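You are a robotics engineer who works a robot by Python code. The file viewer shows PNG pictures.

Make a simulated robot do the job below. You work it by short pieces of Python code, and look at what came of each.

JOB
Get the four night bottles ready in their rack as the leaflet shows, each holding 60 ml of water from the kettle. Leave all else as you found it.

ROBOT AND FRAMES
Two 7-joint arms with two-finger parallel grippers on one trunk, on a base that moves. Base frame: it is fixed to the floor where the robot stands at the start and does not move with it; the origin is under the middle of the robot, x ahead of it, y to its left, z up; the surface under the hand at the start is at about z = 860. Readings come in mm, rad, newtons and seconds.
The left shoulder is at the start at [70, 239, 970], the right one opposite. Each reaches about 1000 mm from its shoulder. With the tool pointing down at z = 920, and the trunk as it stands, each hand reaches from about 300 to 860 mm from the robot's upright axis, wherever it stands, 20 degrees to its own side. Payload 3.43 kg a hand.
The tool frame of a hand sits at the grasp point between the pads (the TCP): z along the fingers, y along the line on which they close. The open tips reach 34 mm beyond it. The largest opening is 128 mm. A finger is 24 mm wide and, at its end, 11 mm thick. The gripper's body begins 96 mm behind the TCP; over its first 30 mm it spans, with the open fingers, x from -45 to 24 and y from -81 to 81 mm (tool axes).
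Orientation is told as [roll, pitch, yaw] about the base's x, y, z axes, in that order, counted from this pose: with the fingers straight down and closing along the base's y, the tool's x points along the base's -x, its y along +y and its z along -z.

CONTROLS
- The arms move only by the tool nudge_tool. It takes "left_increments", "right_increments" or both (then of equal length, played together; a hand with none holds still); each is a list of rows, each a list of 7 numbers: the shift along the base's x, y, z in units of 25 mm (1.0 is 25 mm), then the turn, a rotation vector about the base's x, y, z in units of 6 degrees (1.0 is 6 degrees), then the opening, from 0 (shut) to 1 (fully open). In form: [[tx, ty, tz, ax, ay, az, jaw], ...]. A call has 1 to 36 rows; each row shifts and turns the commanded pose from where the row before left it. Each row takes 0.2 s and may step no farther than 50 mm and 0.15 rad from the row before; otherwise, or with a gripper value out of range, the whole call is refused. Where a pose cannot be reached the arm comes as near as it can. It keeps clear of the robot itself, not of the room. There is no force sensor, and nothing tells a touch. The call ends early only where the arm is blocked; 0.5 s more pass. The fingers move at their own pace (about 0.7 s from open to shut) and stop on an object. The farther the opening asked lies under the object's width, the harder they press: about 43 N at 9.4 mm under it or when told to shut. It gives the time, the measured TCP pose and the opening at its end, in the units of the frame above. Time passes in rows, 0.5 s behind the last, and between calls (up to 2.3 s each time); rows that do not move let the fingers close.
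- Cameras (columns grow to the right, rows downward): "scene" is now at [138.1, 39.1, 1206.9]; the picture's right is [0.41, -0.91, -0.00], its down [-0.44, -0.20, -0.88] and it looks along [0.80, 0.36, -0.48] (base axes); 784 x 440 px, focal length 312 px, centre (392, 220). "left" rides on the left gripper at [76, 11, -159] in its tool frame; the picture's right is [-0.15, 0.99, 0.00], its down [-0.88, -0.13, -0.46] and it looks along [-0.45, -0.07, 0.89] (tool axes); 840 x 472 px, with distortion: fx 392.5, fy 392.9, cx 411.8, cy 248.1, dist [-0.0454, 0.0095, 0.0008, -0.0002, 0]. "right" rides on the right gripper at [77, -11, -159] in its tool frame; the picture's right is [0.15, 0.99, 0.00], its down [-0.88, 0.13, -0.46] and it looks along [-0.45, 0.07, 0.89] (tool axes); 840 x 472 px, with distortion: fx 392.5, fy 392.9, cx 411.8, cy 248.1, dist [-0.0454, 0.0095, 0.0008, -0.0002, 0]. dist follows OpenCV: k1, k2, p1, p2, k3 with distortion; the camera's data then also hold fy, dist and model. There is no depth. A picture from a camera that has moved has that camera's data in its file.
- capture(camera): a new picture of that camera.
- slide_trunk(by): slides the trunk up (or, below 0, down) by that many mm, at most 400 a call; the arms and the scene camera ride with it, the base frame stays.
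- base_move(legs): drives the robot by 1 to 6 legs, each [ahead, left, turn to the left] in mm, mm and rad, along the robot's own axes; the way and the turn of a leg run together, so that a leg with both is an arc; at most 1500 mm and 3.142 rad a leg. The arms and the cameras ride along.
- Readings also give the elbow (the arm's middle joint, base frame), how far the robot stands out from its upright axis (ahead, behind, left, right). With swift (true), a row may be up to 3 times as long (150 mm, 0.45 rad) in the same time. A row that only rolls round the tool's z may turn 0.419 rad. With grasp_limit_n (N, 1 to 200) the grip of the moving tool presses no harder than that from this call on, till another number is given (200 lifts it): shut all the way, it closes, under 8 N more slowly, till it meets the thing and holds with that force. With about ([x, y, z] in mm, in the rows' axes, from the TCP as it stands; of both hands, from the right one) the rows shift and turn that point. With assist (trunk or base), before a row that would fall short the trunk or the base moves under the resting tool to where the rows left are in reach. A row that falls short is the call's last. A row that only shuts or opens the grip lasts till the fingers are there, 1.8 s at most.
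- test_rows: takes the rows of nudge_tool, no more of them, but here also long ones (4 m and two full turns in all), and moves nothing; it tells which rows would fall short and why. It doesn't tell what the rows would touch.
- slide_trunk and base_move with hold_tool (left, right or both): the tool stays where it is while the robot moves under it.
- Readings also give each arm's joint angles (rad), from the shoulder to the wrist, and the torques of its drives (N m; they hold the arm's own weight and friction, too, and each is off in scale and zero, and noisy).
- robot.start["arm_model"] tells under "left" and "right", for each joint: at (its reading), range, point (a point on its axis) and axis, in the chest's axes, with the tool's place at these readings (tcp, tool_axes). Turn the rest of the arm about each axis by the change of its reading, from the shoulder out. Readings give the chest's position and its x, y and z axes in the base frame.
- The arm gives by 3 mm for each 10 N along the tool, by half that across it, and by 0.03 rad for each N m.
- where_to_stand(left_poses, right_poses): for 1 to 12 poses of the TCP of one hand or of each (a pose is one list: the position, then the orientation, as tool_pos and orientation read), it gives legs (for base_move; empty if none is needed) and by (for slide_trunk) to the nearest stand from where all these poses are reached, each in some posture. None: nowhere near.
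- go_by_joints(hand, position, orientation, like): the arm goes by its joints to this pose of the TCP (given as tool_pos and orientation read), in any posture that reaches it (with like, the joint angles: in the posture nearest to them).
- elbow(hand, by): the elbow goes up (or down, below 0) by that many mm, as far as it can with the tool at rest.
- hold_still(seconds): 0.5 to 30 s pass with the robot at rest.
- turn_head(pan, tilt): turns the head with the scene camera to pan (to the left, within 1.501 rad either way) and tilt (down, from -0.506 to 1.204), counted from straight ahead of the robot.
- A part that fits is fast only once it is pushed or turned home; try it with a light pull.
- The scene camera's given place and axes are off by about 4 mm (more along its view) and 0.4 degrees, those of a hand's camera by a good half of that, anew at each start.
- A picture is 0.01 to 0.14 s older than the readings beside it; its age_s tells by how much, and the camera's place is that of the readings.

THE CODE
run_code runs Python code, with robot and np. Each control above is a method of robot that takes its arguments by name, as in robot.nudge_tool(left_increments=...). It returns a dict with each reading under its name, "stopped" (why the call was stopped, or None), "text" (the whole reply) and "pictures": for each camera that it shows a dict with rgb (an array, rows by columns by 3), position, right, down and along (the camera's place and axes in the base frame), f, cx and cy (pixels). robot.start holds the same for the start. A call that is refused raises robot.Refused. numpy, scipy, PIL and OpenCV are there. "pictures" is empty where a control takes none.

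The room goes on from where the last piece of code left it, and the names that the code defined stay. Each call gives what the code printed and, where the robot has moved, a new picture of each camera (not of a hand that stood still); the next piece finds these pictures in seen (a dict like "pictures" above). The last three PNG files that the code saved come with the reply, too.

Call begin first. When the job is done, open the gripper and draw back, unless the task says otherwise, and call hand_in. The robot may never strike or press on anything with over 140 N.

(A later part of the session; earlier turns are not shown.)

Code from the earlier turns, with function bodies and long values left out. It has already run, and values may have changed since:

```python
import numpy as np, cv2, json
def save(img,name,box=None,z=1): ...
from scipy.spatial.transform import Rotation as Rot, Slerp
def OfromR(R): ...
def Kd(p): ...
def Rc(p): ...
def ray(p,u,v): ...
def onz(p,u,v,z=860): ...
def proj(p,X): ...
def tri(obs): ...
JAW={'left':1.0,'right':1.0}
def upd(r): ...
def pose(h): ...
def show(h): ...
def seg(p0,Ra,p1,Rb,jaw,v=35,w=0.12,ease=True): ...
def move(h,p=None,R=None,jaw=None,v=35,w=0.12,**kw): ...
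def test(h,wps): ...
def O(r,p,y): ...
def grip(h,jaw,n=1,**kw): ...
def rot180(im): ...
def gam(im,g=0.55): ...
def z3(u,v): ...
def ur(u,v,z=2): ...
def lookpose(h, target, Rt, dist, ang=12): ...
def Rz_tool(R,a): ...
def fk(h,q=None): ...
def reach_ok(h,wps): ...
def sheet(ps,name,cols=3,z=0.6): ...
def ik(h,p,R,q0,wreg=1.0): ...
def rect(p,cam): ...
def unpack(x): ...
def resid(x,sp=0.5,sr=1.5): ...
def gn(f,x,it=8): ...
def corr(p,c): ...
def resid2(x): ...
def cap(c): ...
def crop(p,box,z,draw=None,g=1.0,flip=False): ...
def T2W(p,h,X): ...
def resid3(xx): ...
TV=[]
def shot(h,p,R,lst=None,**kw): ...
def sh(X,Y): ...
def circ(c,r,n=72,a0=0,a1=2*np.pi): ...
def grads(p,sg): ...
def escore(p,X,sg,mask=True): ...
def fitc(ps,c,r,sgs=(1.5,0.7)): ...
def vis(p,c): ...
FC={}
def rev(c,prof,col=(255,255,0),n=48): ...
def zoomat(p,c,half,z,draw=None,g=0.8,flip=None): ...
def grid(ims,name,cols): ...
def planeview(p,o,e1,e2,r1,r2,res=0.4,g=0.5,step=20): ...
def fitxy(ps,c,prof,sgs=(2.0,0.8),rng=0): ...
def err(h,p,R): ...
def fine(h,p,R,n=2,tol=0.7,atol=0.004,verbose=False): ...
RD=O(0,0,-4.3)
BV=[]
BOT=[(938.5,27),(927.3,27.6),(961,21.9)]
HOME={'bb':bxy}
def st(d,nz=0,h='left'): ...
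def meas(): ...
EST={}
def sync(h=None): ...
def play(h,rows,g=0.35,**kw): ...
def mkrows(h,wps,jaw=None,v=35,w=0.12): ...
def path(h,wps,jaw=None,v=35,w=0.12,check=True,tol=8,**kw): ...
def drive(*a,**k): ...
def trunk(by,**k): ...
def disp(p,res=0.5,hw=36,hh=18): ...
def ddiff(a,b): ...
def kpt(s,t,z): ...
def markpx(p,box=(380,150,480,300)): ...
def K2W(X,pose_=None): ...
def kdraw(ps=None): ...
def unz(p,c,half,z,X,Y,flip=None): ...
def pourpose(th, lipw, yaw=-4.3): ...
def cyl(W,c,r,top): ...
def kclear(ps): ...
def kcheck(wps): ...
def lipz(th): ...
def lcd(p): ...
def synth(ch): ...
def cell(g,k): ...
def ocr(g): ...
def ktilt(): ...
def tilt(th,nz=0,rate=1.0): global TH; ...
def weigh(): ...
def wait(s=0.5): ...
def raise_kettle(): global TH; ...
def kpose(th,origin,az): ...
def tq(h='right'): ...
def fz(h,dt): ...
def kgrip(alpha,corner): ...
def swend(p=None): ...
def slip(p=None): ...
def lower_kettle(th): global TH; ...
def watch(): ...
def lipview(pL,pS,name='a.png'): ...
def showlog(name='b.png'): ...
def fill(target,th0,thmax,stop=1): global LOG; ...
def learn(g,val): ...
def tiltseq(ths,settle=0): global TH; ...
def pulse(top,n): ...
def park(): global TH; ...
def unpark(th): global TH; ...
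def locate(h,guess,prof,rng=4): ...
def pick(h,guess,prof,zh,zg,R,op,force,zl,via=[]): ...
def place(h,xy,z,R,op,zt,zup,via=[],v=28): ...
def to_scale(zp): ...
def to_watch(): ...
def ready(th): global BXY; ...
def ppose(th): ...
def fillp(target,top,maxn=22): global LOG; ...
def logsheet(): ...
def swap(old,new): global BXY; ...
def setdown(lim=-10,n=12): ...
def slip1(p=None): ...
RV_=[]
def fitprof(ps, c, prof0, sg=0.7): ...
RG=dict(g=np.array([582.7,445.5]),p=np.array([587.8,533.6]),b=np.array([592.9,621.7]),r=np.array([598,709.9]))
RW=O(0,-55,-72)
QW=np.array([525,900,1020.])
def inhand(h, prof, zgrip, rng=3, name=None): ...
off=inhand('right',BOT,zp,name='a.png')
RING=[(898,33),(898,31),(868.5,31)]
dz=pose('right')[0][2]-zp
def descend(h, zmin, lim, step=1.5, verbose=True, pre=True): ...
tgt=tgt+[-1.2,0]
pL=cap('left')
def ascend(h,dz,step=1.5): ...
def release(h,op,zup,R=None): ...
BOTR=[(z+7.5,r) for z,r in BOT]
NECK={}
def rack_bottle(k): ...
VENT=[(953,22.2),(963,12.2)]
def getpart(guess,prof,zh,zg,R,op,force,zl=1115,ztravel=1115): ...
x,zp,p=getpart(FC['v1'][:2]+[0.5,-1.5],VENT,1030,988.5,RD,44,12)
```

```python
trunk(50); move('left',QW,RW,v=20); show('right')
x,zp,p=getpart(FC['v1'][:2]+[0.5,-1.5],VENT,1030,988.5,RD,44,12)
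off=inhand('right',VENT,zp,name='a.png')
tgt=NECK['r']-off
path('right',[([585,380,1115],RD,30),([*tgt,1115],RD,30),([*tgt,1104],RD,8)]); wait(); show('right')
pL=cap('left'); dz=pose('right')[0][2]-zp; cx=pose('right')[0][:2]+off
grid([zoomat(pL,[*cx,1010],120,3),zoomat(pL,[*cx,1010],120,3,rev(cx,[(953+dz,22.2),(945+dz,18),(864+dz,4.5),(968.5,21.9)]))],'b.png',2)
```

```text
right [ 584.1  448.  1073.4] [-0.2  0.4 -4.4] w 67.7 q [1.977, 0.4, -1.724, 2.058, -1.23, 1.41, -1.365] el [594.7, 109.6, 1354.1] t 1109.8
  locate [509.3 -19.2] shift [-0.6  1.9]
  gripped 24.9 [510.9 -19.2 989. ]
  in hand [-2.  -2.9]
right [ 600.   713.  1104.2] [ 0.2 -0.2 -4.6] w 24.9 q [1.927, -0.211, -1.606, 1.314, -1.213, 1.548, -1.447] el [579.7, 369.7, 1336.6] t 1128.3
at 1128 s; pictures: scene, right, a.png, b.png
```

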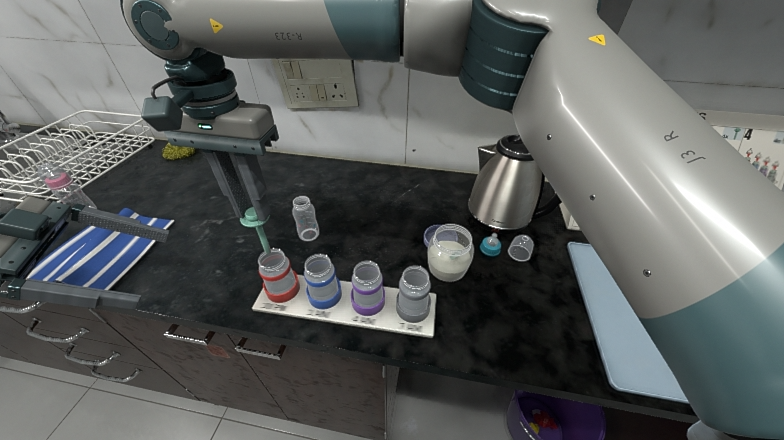

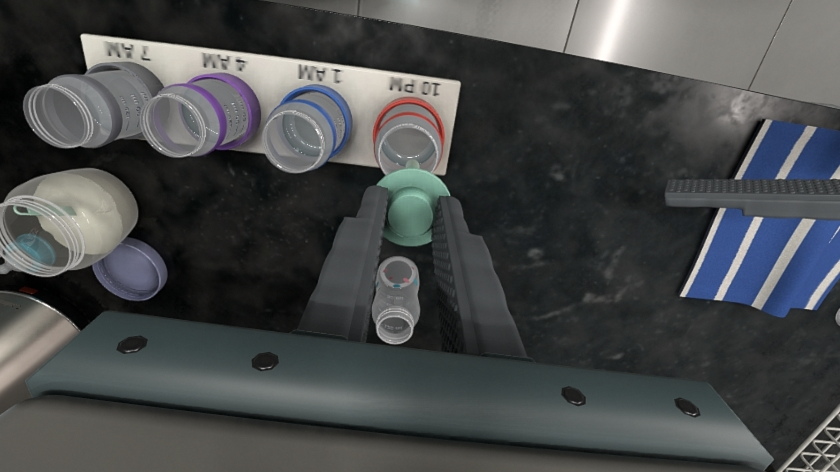

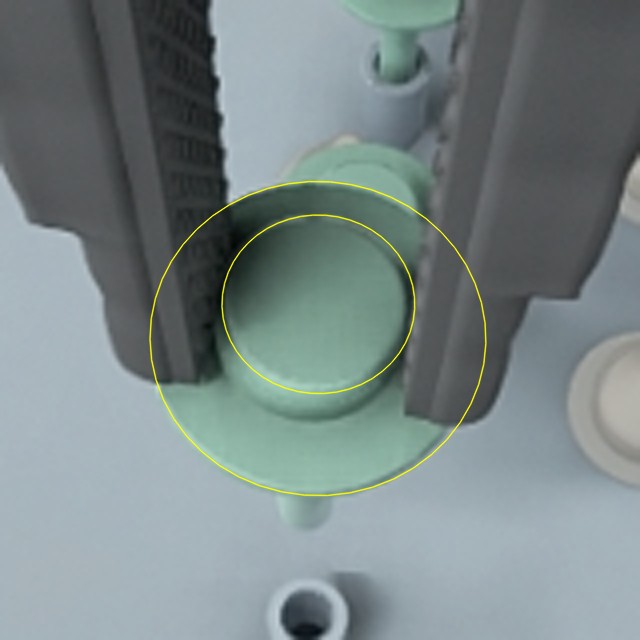

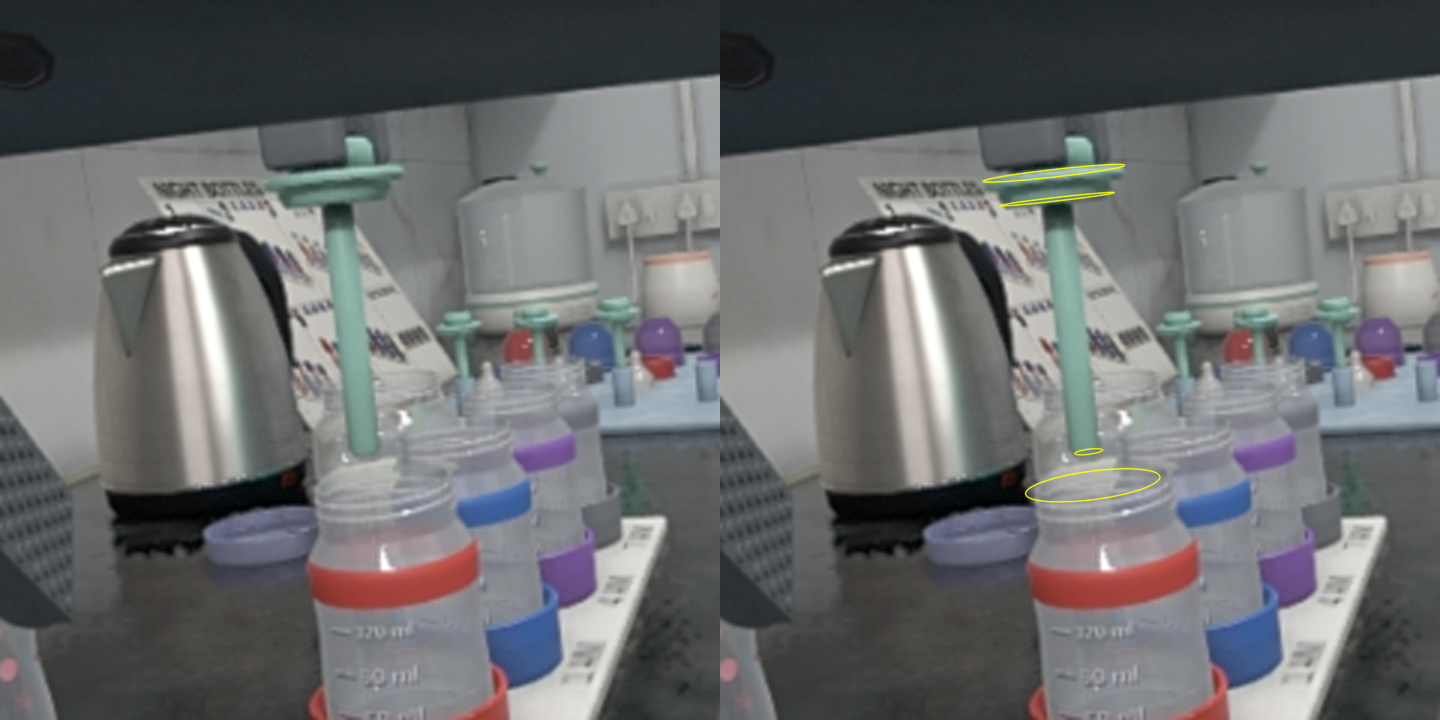

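```python
MOUNT={}
for h,lst in(('right',TV+RV_[1:]),('left',BV+[RV_[0]])):
    Rs=[p[h+'_pose'][1].T@Rc(p).T for p in lst]; ts=[p[h+'_pose'][1].T@(p['position']-p[h+'_pose'][0]) for p in lst]
    MOUNT[h]=(np.median(ts,0),Rot.from_matrix(np.array(Rs)).mean().as_matrix()); print(h,MOUNT[h][0],np.std(ts,0))
def tcp_of(p):
    t,R=MOUNT[p['cam']]; Rt=Rc(p).T@R.T; return p['position']-Rt@t,Rt
def inhand(h,prof,zgrip,rng=3,name=None,p=None):
    if p is None: wait(); p=cap(h)
    t,R=tcp_of(p); pr=[(z+t[2]-zgrip,r) for z,r in prof]
    x=fitxy([p],t[:2],pr,rng=rng)
    if name: save(zoomat(p,[*x,np.mean([z for z,_ in pr])],80,4,rev(x,pr)),name)
    off=x-t[:2]; print('  in hand',off); return off
off=inhand('right',VENT,zp)
def align(k,prof,zp,bprof,show_=True,rng=3):
    wait(); pR=cap('right'); t,_=tcp_of(pR); off=inhand('right',prof,zp,p=pR)
    b=fitxy([pR],NECK[k],bprof,rng=rng); e=b-(t[:2]+off); print('  bottle',b,'bottle less part',e)
    if show_:
        pL=cap('left'); pr=[(z+t[2]-zp,r) for z,r in prof]
        grid([zoomat(pR,[*b,975],75,4,rev(b,bprof,(255,0,0))+rev(t[:2]+off,pr)),zoomat(pL,[*b,975],75,4)],'a.png',2)
    return e
tgt=NECK['r']-off
path('right',[([*tgt,1100],RD,4),([*tgt,1035],RD,10)])
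e=align('r',VENT,zp,BOTR)
```

```text
right [  76.5  -10.8 -158.4] [0.4 0.5 0.5]
left [  74.1   10.5 -156.5] [0.8 0.5 0.6]
  in hand [-0.8 -1.1]
  in hand [-0.8 -1.3]
  bottle [597.2 709.2] bottle less part [-0.3  0.4]
at 1132 s; pictures: scene, right, a.png
```

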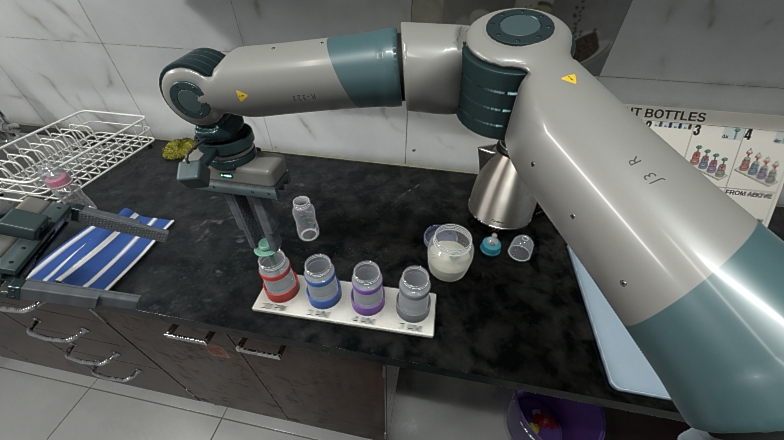

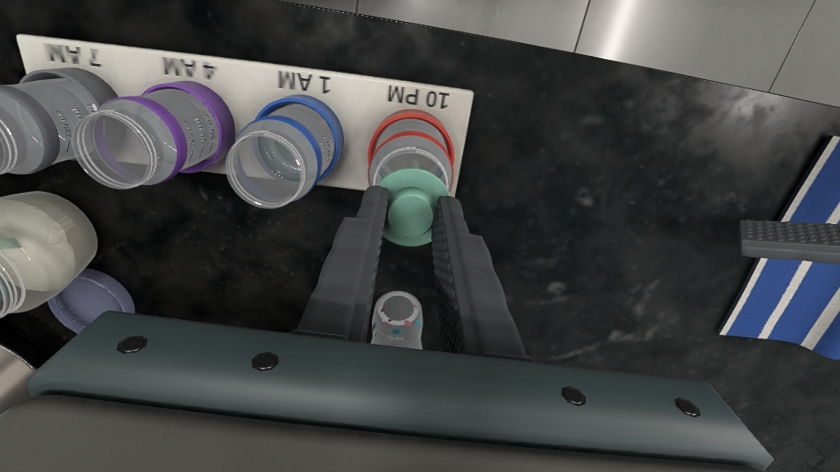

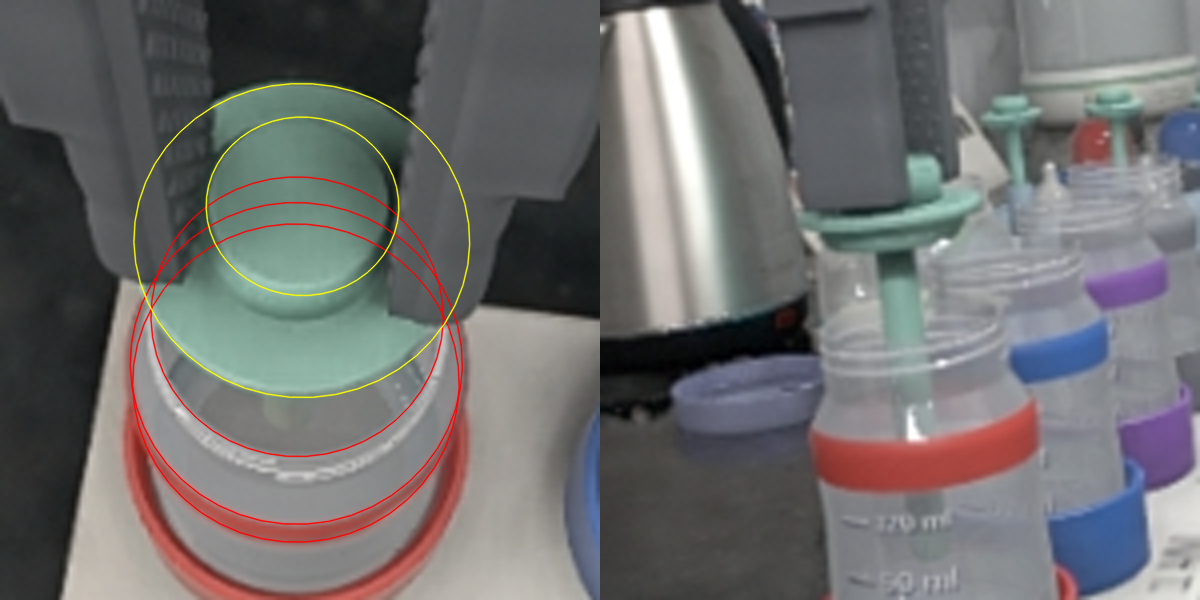

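```python
VENT=[(953,21.7),(963,11.8)]
path('right',[([*tgt,1020],RD,4)],check=False)
f=descend('right',998,10,1.5); p1=cap('left'); pR=cap('right')
f=descend('right',996,8,1.0,pre=False); p2=cap('left')
grid([zoomat(p1,[*NECK['r'],965],50,6),zoomat(p2,[*NECK['r'],965],50,6),zoomat(cap('right'),[*NECK['r'],965],75,4)],'a.png',3)
```

```text
cmd z, read z, N: 1017.0/1016.4/1.4 1015.5/1015.7/1.3 1014.0/1013.8/2.9 1012.5/1011.9/1.2 1011.0/1010.3/2.0 1009.5/1009.6/2.7 1008.0/1009.1/6.5 1006.5/1008.2/10.3
  cmd z, read z, N: 1005.5/1008.1/3.5 1004.5/1007.9/5.3 1003.5/1006.1/5.2 1002.5/1006.0/4.4 1001.5/1006.0/8.3
at 1143 s; pictures: scene, right, a.png
```

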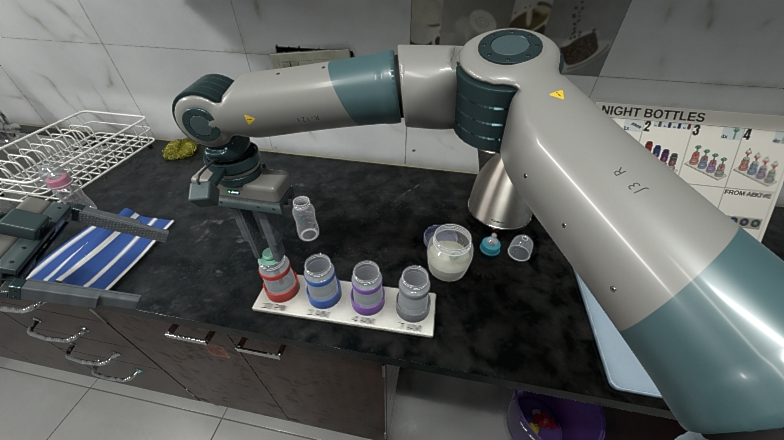

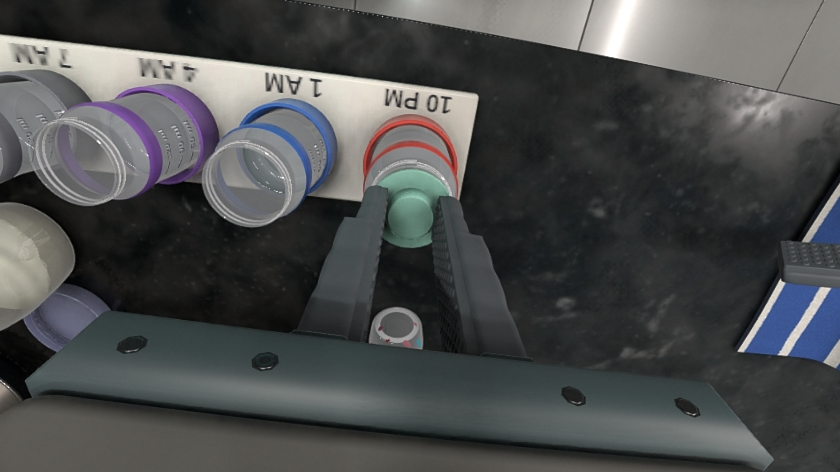

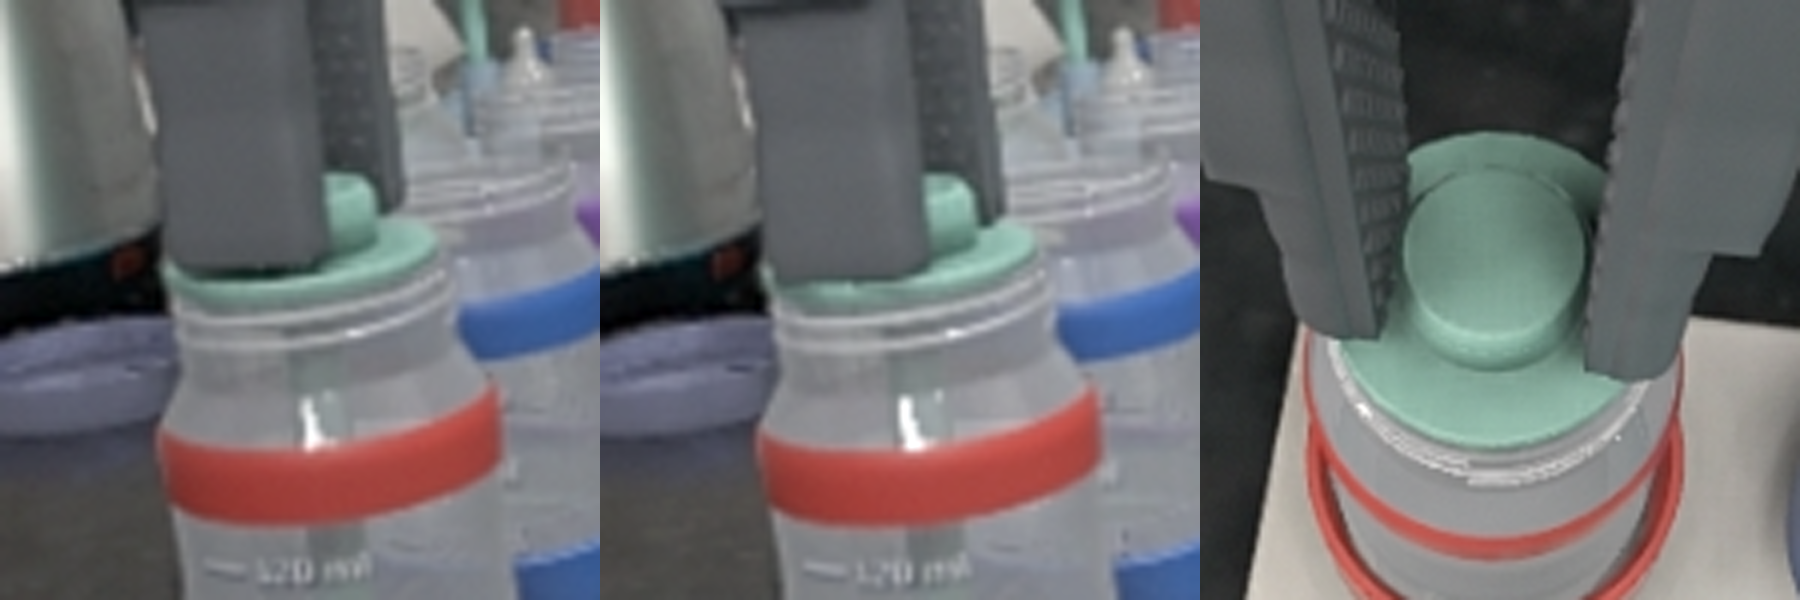

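```python
ascend('right',1011-EST['right'][0][2],1.6); p3=cap('left')
grid([zoomat(p2,[*NECK['r'],945],75,4),zoomat(p3,[*NECK['r'],945],75,4)],'a.png',2)
```

```text
up: cmd z, read z, N: 1003.1/1006.0/3.1 1004.7/1006.0/10.4 1006.3/1006.1/11.7 1007.9/1006.0/17.4 1009.5/1009.5/18.3 1011.1/1009.6/18.5
at 1148 s; pictures: scene, a.png
```

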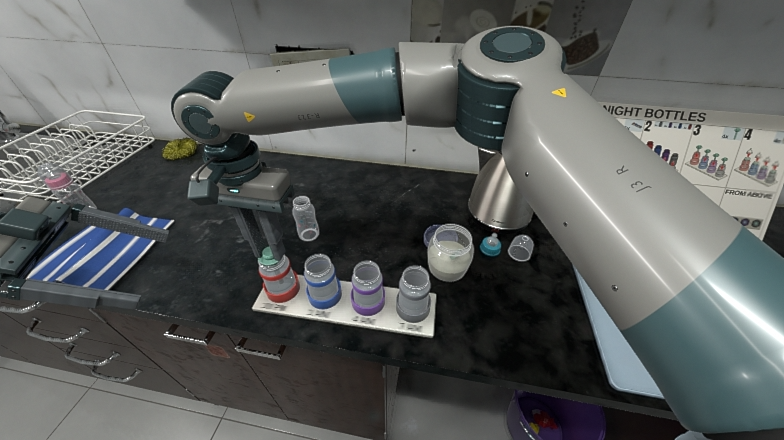

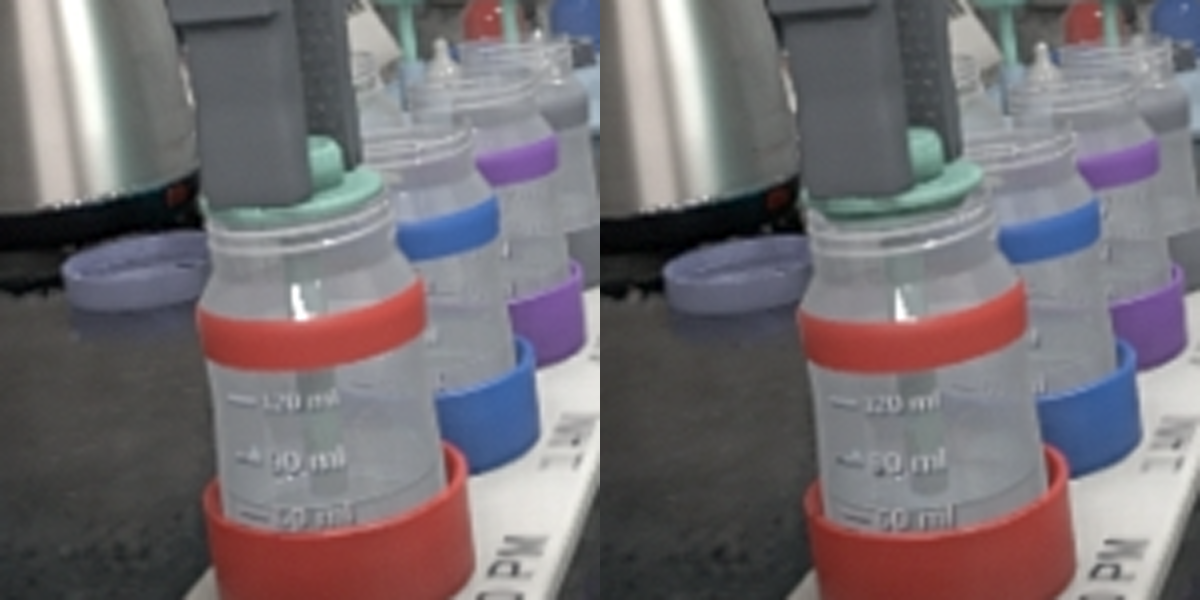

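```python
descend('right',1003,4,1.2,pre=False); release('right',40,1035,RD); wait()
VENTR=[(z+19.7,r) for z,r in VENT]
NECK['r'],p=locate('right',NECK['r'],VENTR+BOTR[:2])
def put_vent(v,k):
    x,zp,p=getpart(FC[v][:2]+[0.5,-0.5],VENT,1030,988.5,RD,44,12)
    off=inhand('right',VENT,zp); tgt=NECK[k]-off
    path('right',[([585,380,1115],RD,30),([*tgt,1115],RD,30),([*tgt,1100],RD,8),([*tgt,1035],RD,10)])
    e=align(k,VENT,zp,BOTR)
    if np.abs(e).max()>3.5: raise RuntimeError('misaligned')
    tgt=tgt+0.8*e
    path('right',[([*tgt,1028],RD,4),([*tgt,1019],RD,4)],check=False); descend('right',1002,6,1.5)
    if not 17<pose('right')[0][2]-zp<22: raise RuntimeError('stopped at odd height')
    release('right',40,1035,RD); wait(); NECK[k],p=locate('right',NECK[k],VENTR+BOTR[:2])
put_vent('v2','b'); put_vent('v3','p'); put_vent('v4','g')
```

```text
cmd z, read z, N: 1009.9/1009.3/2.7 1008.7/1008.3/1.8 1007.5/1007.4/1.6 1006.3/1007.4/5.3
  locate [598.5 709.3] shift [ 0.  -0.4]
  locate [584.7 -25.9] shift [-2.3  1.1]
  gripped 25.1 [585.  -24.6 989.2]
  in hand [ 2.2 -0.9]
  in hand [ 2.6 -0.8]
  bottle [592.4 622.5] bottle less part [ 1.1 -1.4]
  cmd z, read z, N: 1015.3/1015.0/0.9 1013.8/1014.4/-0.8 1012.3/1012.4/-0.1 1010.8/1010.2/0.3 1009.3/1009.2/1.3 1007.8/1007.6/0.6 1006.3/1007.5/6.1
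  locate [593.6 622.3] shift [-0.1 -0.8]
  locate [664.3 -32.1] shift [0.5 0.7]
  gripped 25.1 [663.9 -31.1 986.6]
  in hand [ 0.2 -0.7]
  in hand [-0.6 -0.4]
  bottle [587.4 533.5] bottle less part [ 2.3 -1.3]
  cmd z, read z, N: 1015.7/1014.7/0.2 1014.2/1014.1/0.7 1012.7/1010.8/-1.3 1011.2/1010.3/-0.4 1009.7/1008.5/-0.7 1008.2/1007.1/-0.4 1006.7/1006.9/4.8 1005.2/1006.7/8.2
  locate [587.4 532.7] shift [ 1.4 -0.6]
  locate [740.6 -38.9] shift [0.3 0.7]
  gripped 25.3 [738.3 -39.8 987.2]
  in hand [ 0.3 -0.6]
  in hand [ 0.3 -0.5]
  bottle [584.2 445.3] bottle less part [ 0.3 -1.4]
  cmd z, read z, N: 1015.9/1016.5/0.6 1014.4/1014.6/0.5 1012.9/1012.6/-0.8 1011.4/1011.8/-0.0 1009.9/1010.4/-0.8 1008.4/1009.0/-0.5 1006.9/1008.5/3.0 1005.4/1007.2/7.1
  locate [584.9 446. ] shift [-0.2 -1.4]
at 1250 s; pictures: scene, right, a.png
```

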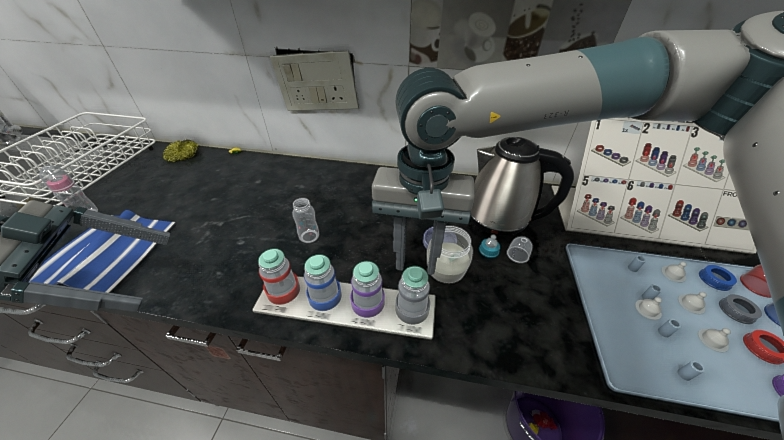

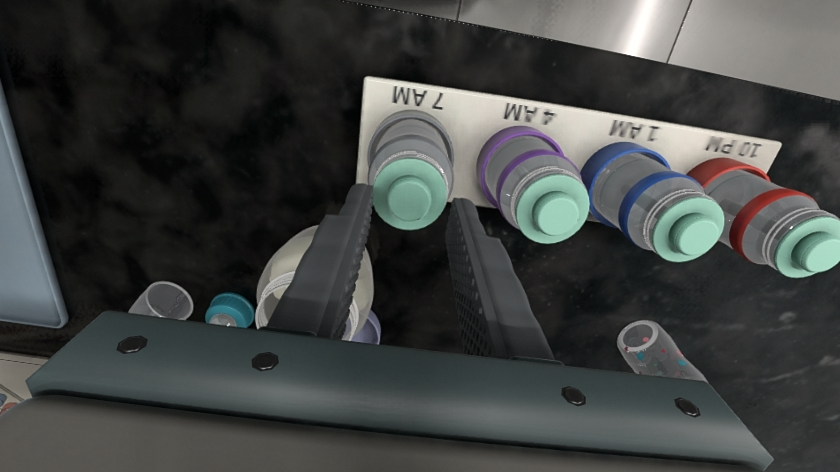

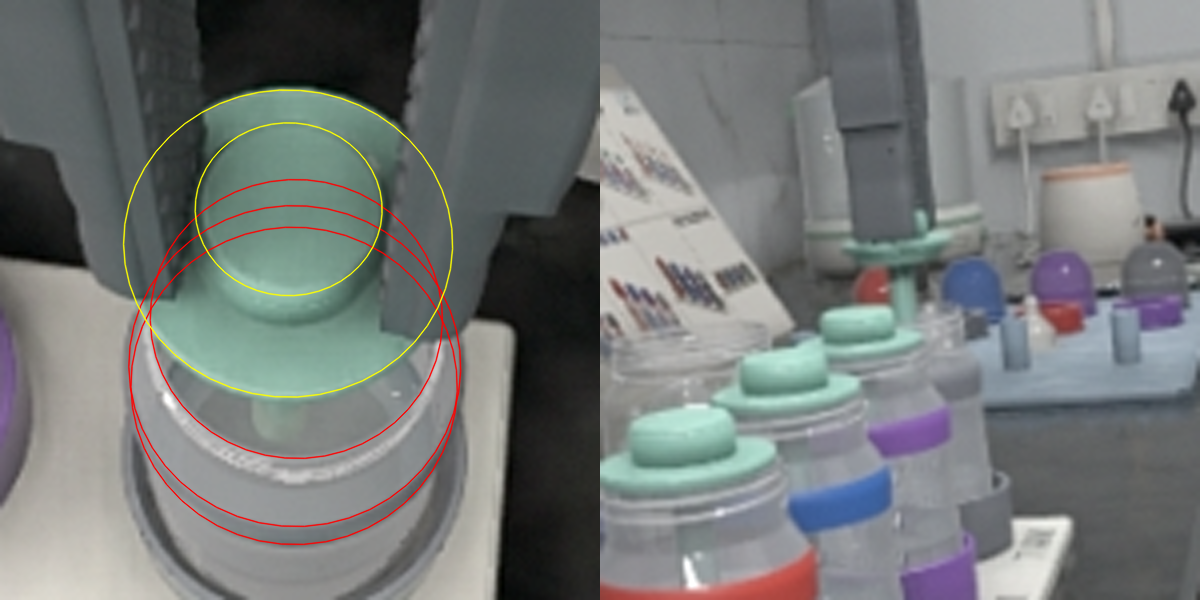

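```python
TEAT=[(864.6,22.0),(865,15.6)]
RT=O(0,0,-15)
x,zp,p=getpart(FC['tA'][:2]+[0.5,-0.5],TEAT,965,901.5,RT,46,10,zl=1060,ztravel=1070)
save(zoomat(p,[*x,875],50,6,rev(x,TEAT)),'b.png')
path('right',[([*x,1070],RD,20)])
off=inhand('right',TEAT,zp,name='c.png'); tgt=NECK['r']-off
path('right',[([585,380,1080],RD,30),([*tgt,1080],RD,30)]); wait()
p=cap('right'); vx=fitxy([p],NECK['r'],VENTR,rng=3); bx=fitxy([p],NECK['r'],BOTR[:2],rng=3); print(vx,bx)
path('right',[([*tgt,1031],RD,10)])
e=align('r',TEAT,zp,BOTR[:2])
```

```text
locate [ 578.6 -107.8] shift [-2.   0.8]
  gripped 31.9 [ 580.4 -106.4  900. ]
  in hand [ 1.  -0.3]
[598.5 709.4] [598.  709.2]
  in hand [ 1.4 -1.1]
  bottle [597.8 709.2] bottle less part [-0.2  2.4]
at 1274 s; pictures: scene, right, b.png, c.png, a.png
```

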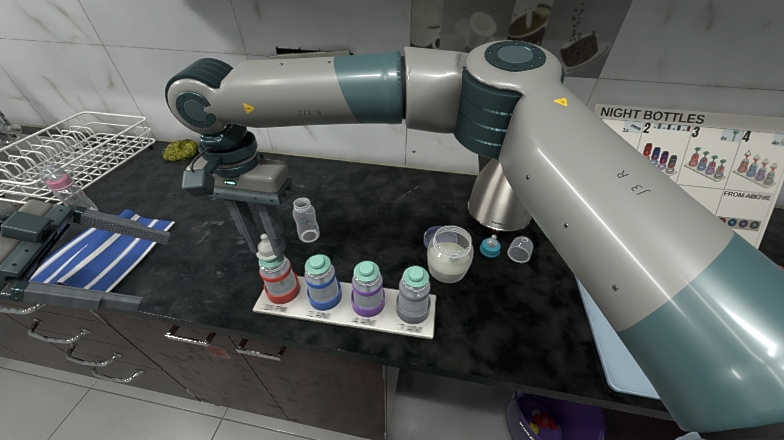

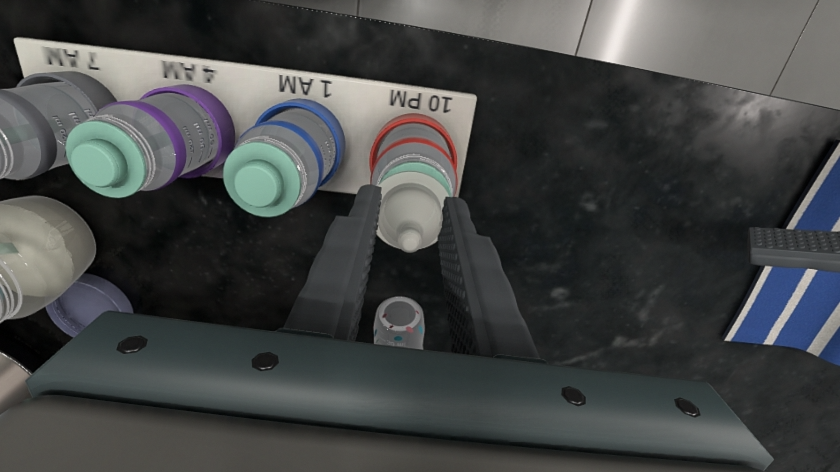

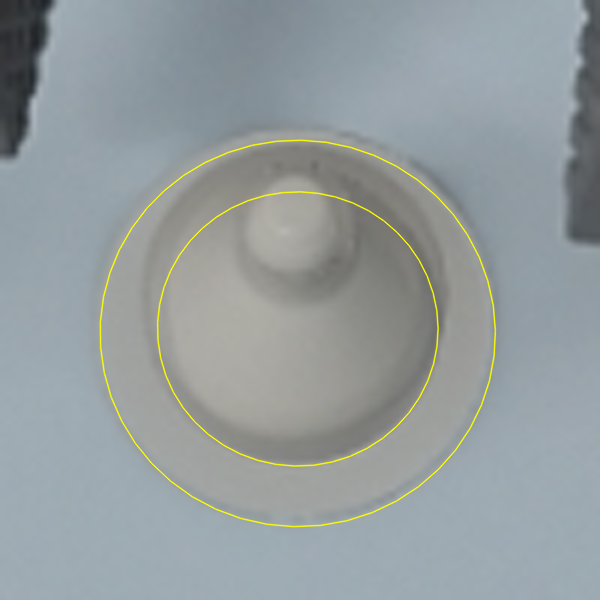

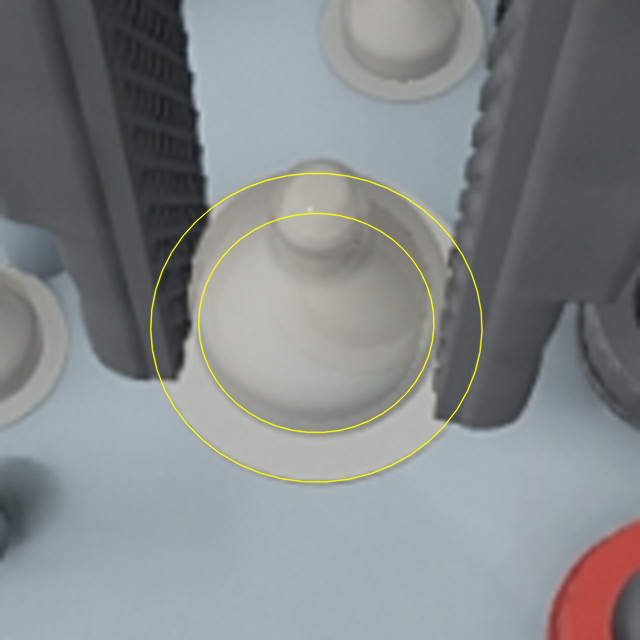

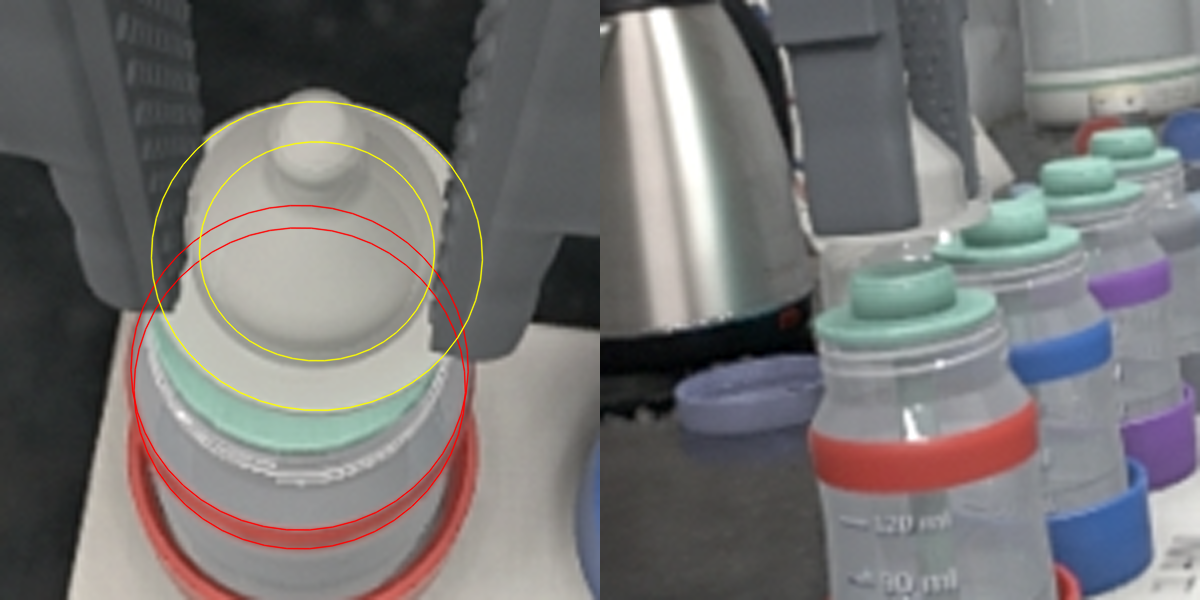

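```python
TEAT=[(865.5,22.2)]
TGT=[(972.2,21.7)]+BOTR[:2]
def align(k,prof,zp,bprof,show_=True,rng=3,zc=975):
    wait(); pR=cap('right'); t,_=tcp_of(pR); off=inhand('right',prof,zp,p=pR)
    b=fitxy([pR],NECK[k],bprof,rng=rng); e=b-(t[:2]+off); print('  bottle',b,'bottle less part',e)
    if show_:
        pL=cap('left'); pr=[(z+t[2]-zp,r) for z,r in prof]
        grid([zoomat(pR,[*b,zc],75,4,rev(b,bprof,(255,0,0))+rev(t[:2]+off,pr)),zoomat(pL,[*b,zc],75,4)],'a.png',2)
    return e
def shift(h,e,dz=-2):
    play(h,[[e[0]/50,e[1]/50,dz/50,0,0,0,JAW[h]]]*2+[[0]*6+[JAW[h]]],g=0)
shift('right',e*0.9); e=align('r',TEAT,zp,TGT)
if np.abs(e).max()>0.8: shift('right',e*0.8,-1.5)
f=descend('right',1003,7,1.5); p1=cap('left'); pR=cap('right')
grid([zoomat(p1,[*NECK['r'],975],50,6),zoomat(pR,[*NECK['r'],975],75,4)],'b.png',2); print(zp)
```

```text
in hand [ 1.3 -0.7]
  bottle [600.  710.2] bottle less part [ 1. -0.]
  cmd z, read z, N: 1023.6/1023.2/0.1 1022.1/1020.4/0.3 1020.6/1020.5/0.2 1019.1/1019.7/0.6 1017.6/1018.0/0.1 1016.1/1015.0/-0.4 1014.6/1012.9/0.1 1013.1/1012.4/-0.2 1011.6/1010.4/0.5 1010.1/1009.9/0.9 1008.6/1009.5/3.2 1007.1/1009.5/9.7
900.47
at 1286 s; pictures: scene, right, a.png, b.png
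```

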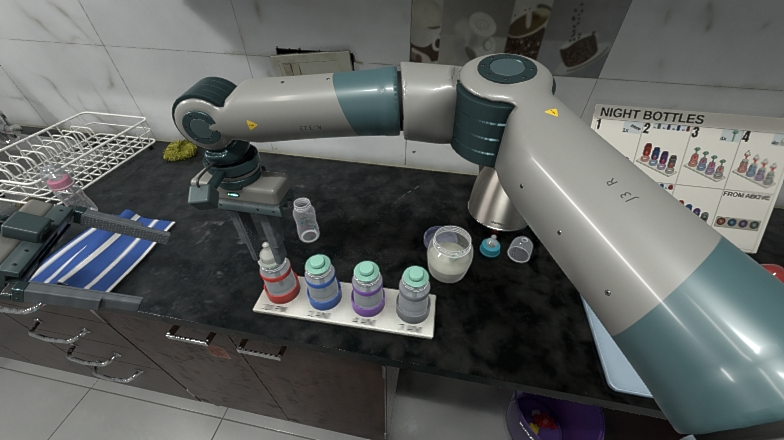

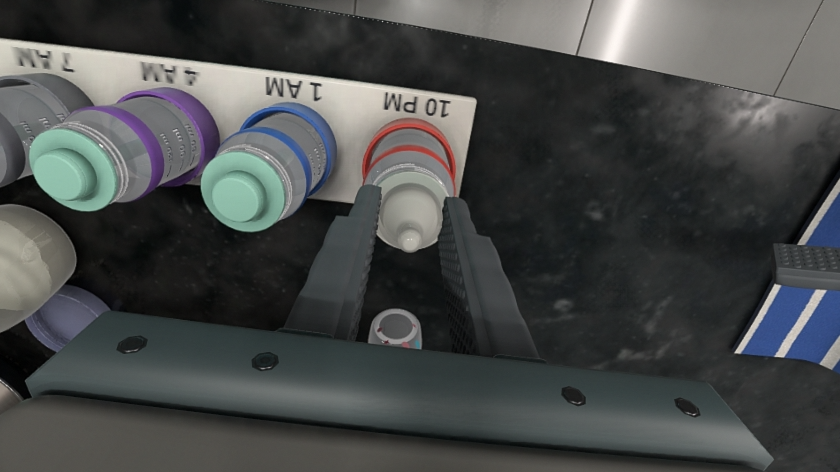

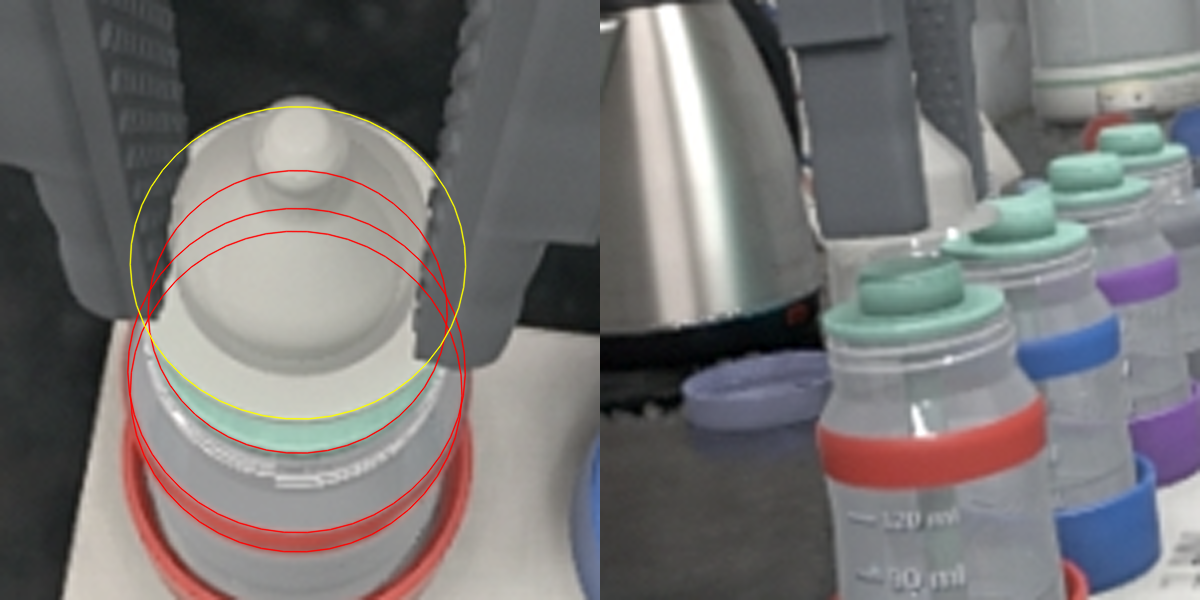

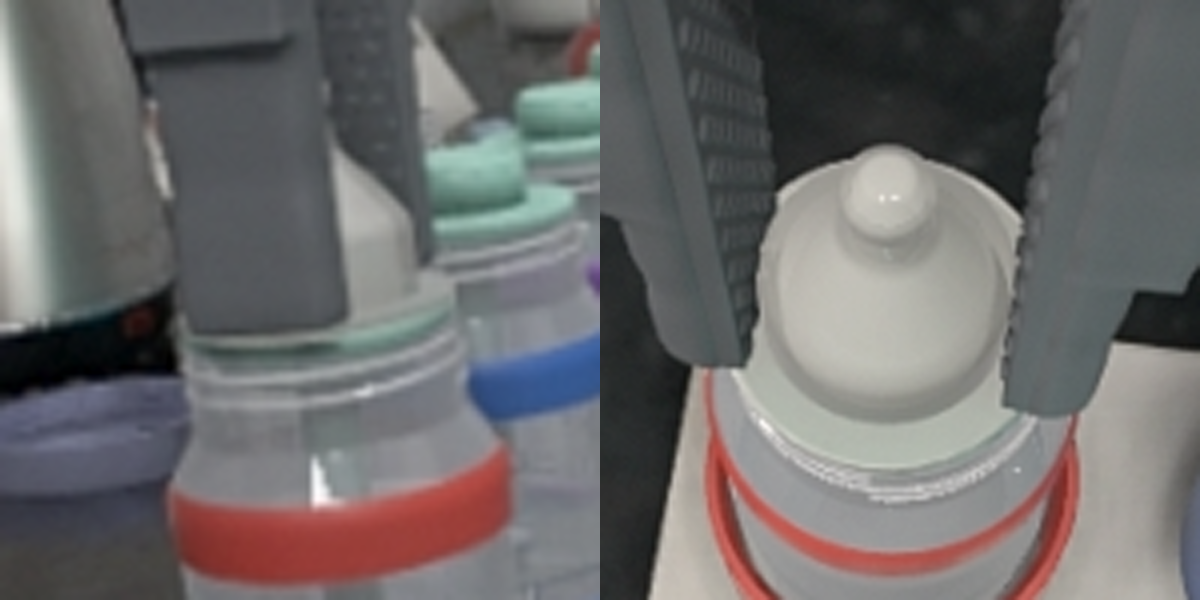

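```python
descend('right',1001,10,1.2,pre=False); p2=cap('left')
ascend('right',pose('right')[0][2]+5.5-EST['right'][0][2],1.8); p3=cap('left')
grid([zoomat(p,[*NECK['r'],965],50,6) for p in(p2,p3)],'a.png',2)
```

```text
cmd z, read z, N: 1005.9/1009.5/2.6 1004.7/1009.4/8.2 1003.5/1009.4/11.3
  up: cmd z, read z, N: 1005.3/1009.4/6.3 1007.1/1009.4/12.6 1008.9/1009.5/18.6 1010.7/1009.9/23.4 1012.5/1012.2/23.3 1014.3/1012.7/21.6
at 1293 s; pictures: scene, right, a.png
```

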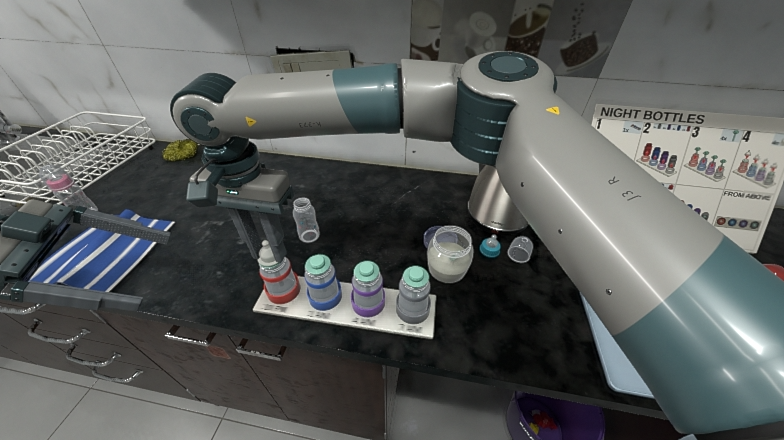

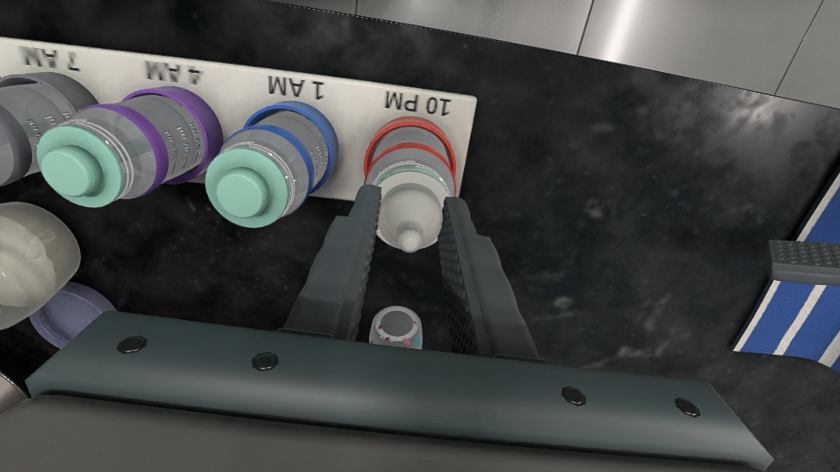

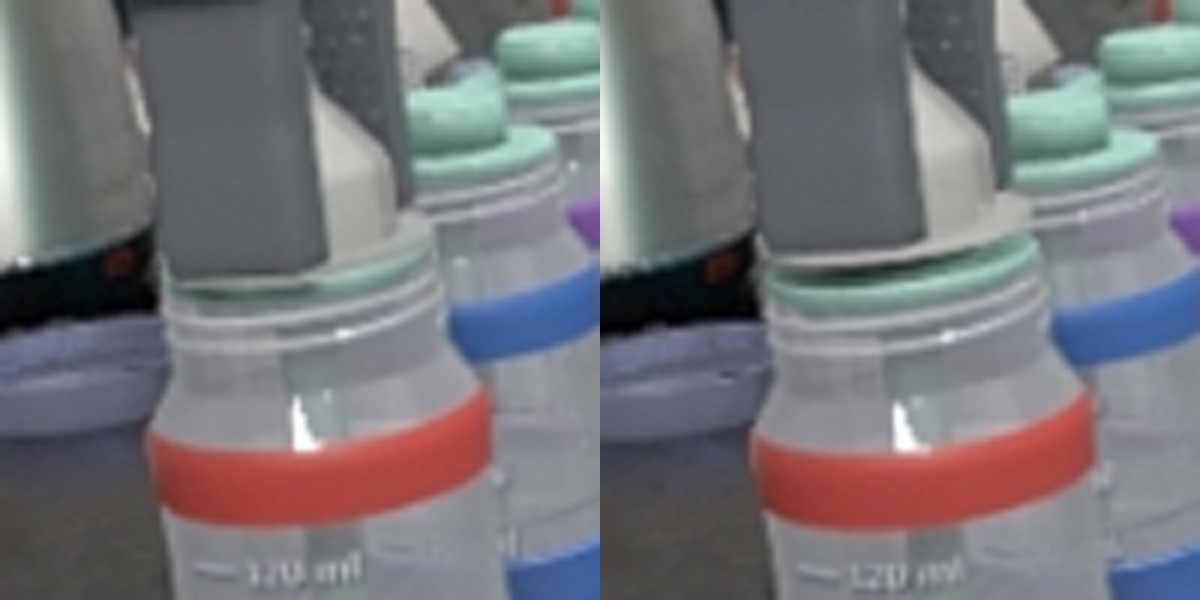

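```python
descend('right',1005,4,1.2,pre=False); release('right',46,1070,RD); wait()
TEATR=[(865.5+109,22.2)]
NECK['r'],p=locate('right',NECK['r'],TEATR+BOTR[:2])
def put_teat(t,k):
    x,zp,p=getpart(FC[t][:2]+[0.5,-0.5],TEAT,965,901.8,RT,44,10,zl=1070,ztravel=1080)
    path('right',[([*x,1080],RD,20)])
    off=inhand('right',TEAT,zp); tgt=NECK[k]-off
    path('right',[([585,380,1085],RD,30),([*tgt,1085],RD,30),([*tgt,1032],RD,10)])
    for i in range(2):
        e=align(k,TEAT,zp,TGT)
        if np.abs(e).max()>4: raise RuntimeError('misaligned')
        if np.abs(e).max()<0.8: break
        shift('right',e*0.8,-1.5)
    descend('right',1003,6,1.8)
    if not 106.5<pose('right')[0][2]-zp<111.5: raise RuntimeError('stopped at odd height')
    release('right',46,1070,RD); wait(); NECK[k],p=locate('right',NECK[k],TEATR+BOTR[:2])
put_teat('tB','b'); put_teat('tC','p'); put_teat('tD','g')
```

```text
cmd z, read z, N: 1013.1/1012.6/1.9 1011.9/1010.4/1.3 1010.7/1009.5/1.8 1009.5/1009.1/4.6
  locate [598.1 709.9] shift [-0.3  0.6]
  locate [ 654.  -115.5] shift [-3.2 -1.1]
  gripped 31.8 [ 654.  -114.4  902.1]
  in hand [ 0.9 -1.7]
  in hand [ 1.6 -0.5]
  bottle [593.9 622. ] bottle less part [-0.  -0.6]
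  cmd z, read z, N: 1028.7/1029.1/0.6 1026.9/1027.2/0.7 1025.1/1025.2/0.3 1023.3/1023.2/0.6 1021.5/1021.8/-0.4 1019.7/1019.9/-0.9 1017.9/1018.1/-0.1 1016.1/1016.3/-0.5 1014.3/1014.7/0.0 1012.5/1012.5/-0.6 1010.7/1011.6/1.6 1008.9/1011.4/4.9 1007.1/1011.1/11.0
  locate [593.8 621.7] shift [ 0.3 -0.5]
  locate [ 732.8 -122. ] shift [ 0.3 -0.1]
  gripped 31.6 [ 735.2 -121.2  902.5]
  in hand [-0.9 -0.1]
  in hand [-0.9 -0.6]
  bottle [587.  532.5] bottle less part [ 0.1 -0.4]
  cmd z, read z, N: 1028.9/1028.4/2.1 1027.1/1026.9/2.7 1025.3/1025.0/1.6 1023.5/1024.2/2.4 1021.7/1022.1/1.8 1019.9/1019.8/1.4 1018.1/1016.7/1.1 1016.3/1017.3/2.6 1014.5/1013.7/1.2 1012.7/1012.0/1.3 1010.9/1011.6/2.7 1009.1/1011.4/7.5
  locate [587.7 531.7] shift [ 0.3 -1. ]
  locate [634.1 -20.5] shift [-0.9  1.3]
  gripped 32.3 [632.7 -19.1 901.4]
  in hand [ 1. -1.]
  in hand [ 1.3 -1. ]
  bottle [585.  446.1] bottle less part [-0.6  0.8]
  in hand [ 1.2 -0.8]
  bottle [584.2 447.1] bottle less part [ 0.1 -0.8]
  cmd z, read z, N: 1026.9/1027.0/0.6 1025.1/1024.6/-0.5 1023.3/1023.8/0.6 1021.5/1021.1/0.0 1019.7/1017.5/0.1 1017.9/1017.7/-0.2 1016.1/1017.2/-0.1 1014.3/1013.8/-0.2 1012.5/1012.4/-2.0 1010.7/1009.0/-0.3 1008.9/1009.2/2.3 1007.1/1009.1/6.9
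  locate [584.6 447.6] shift [-0.3  1.6]
at 1409 s; pictures: scene, right, a.png
```

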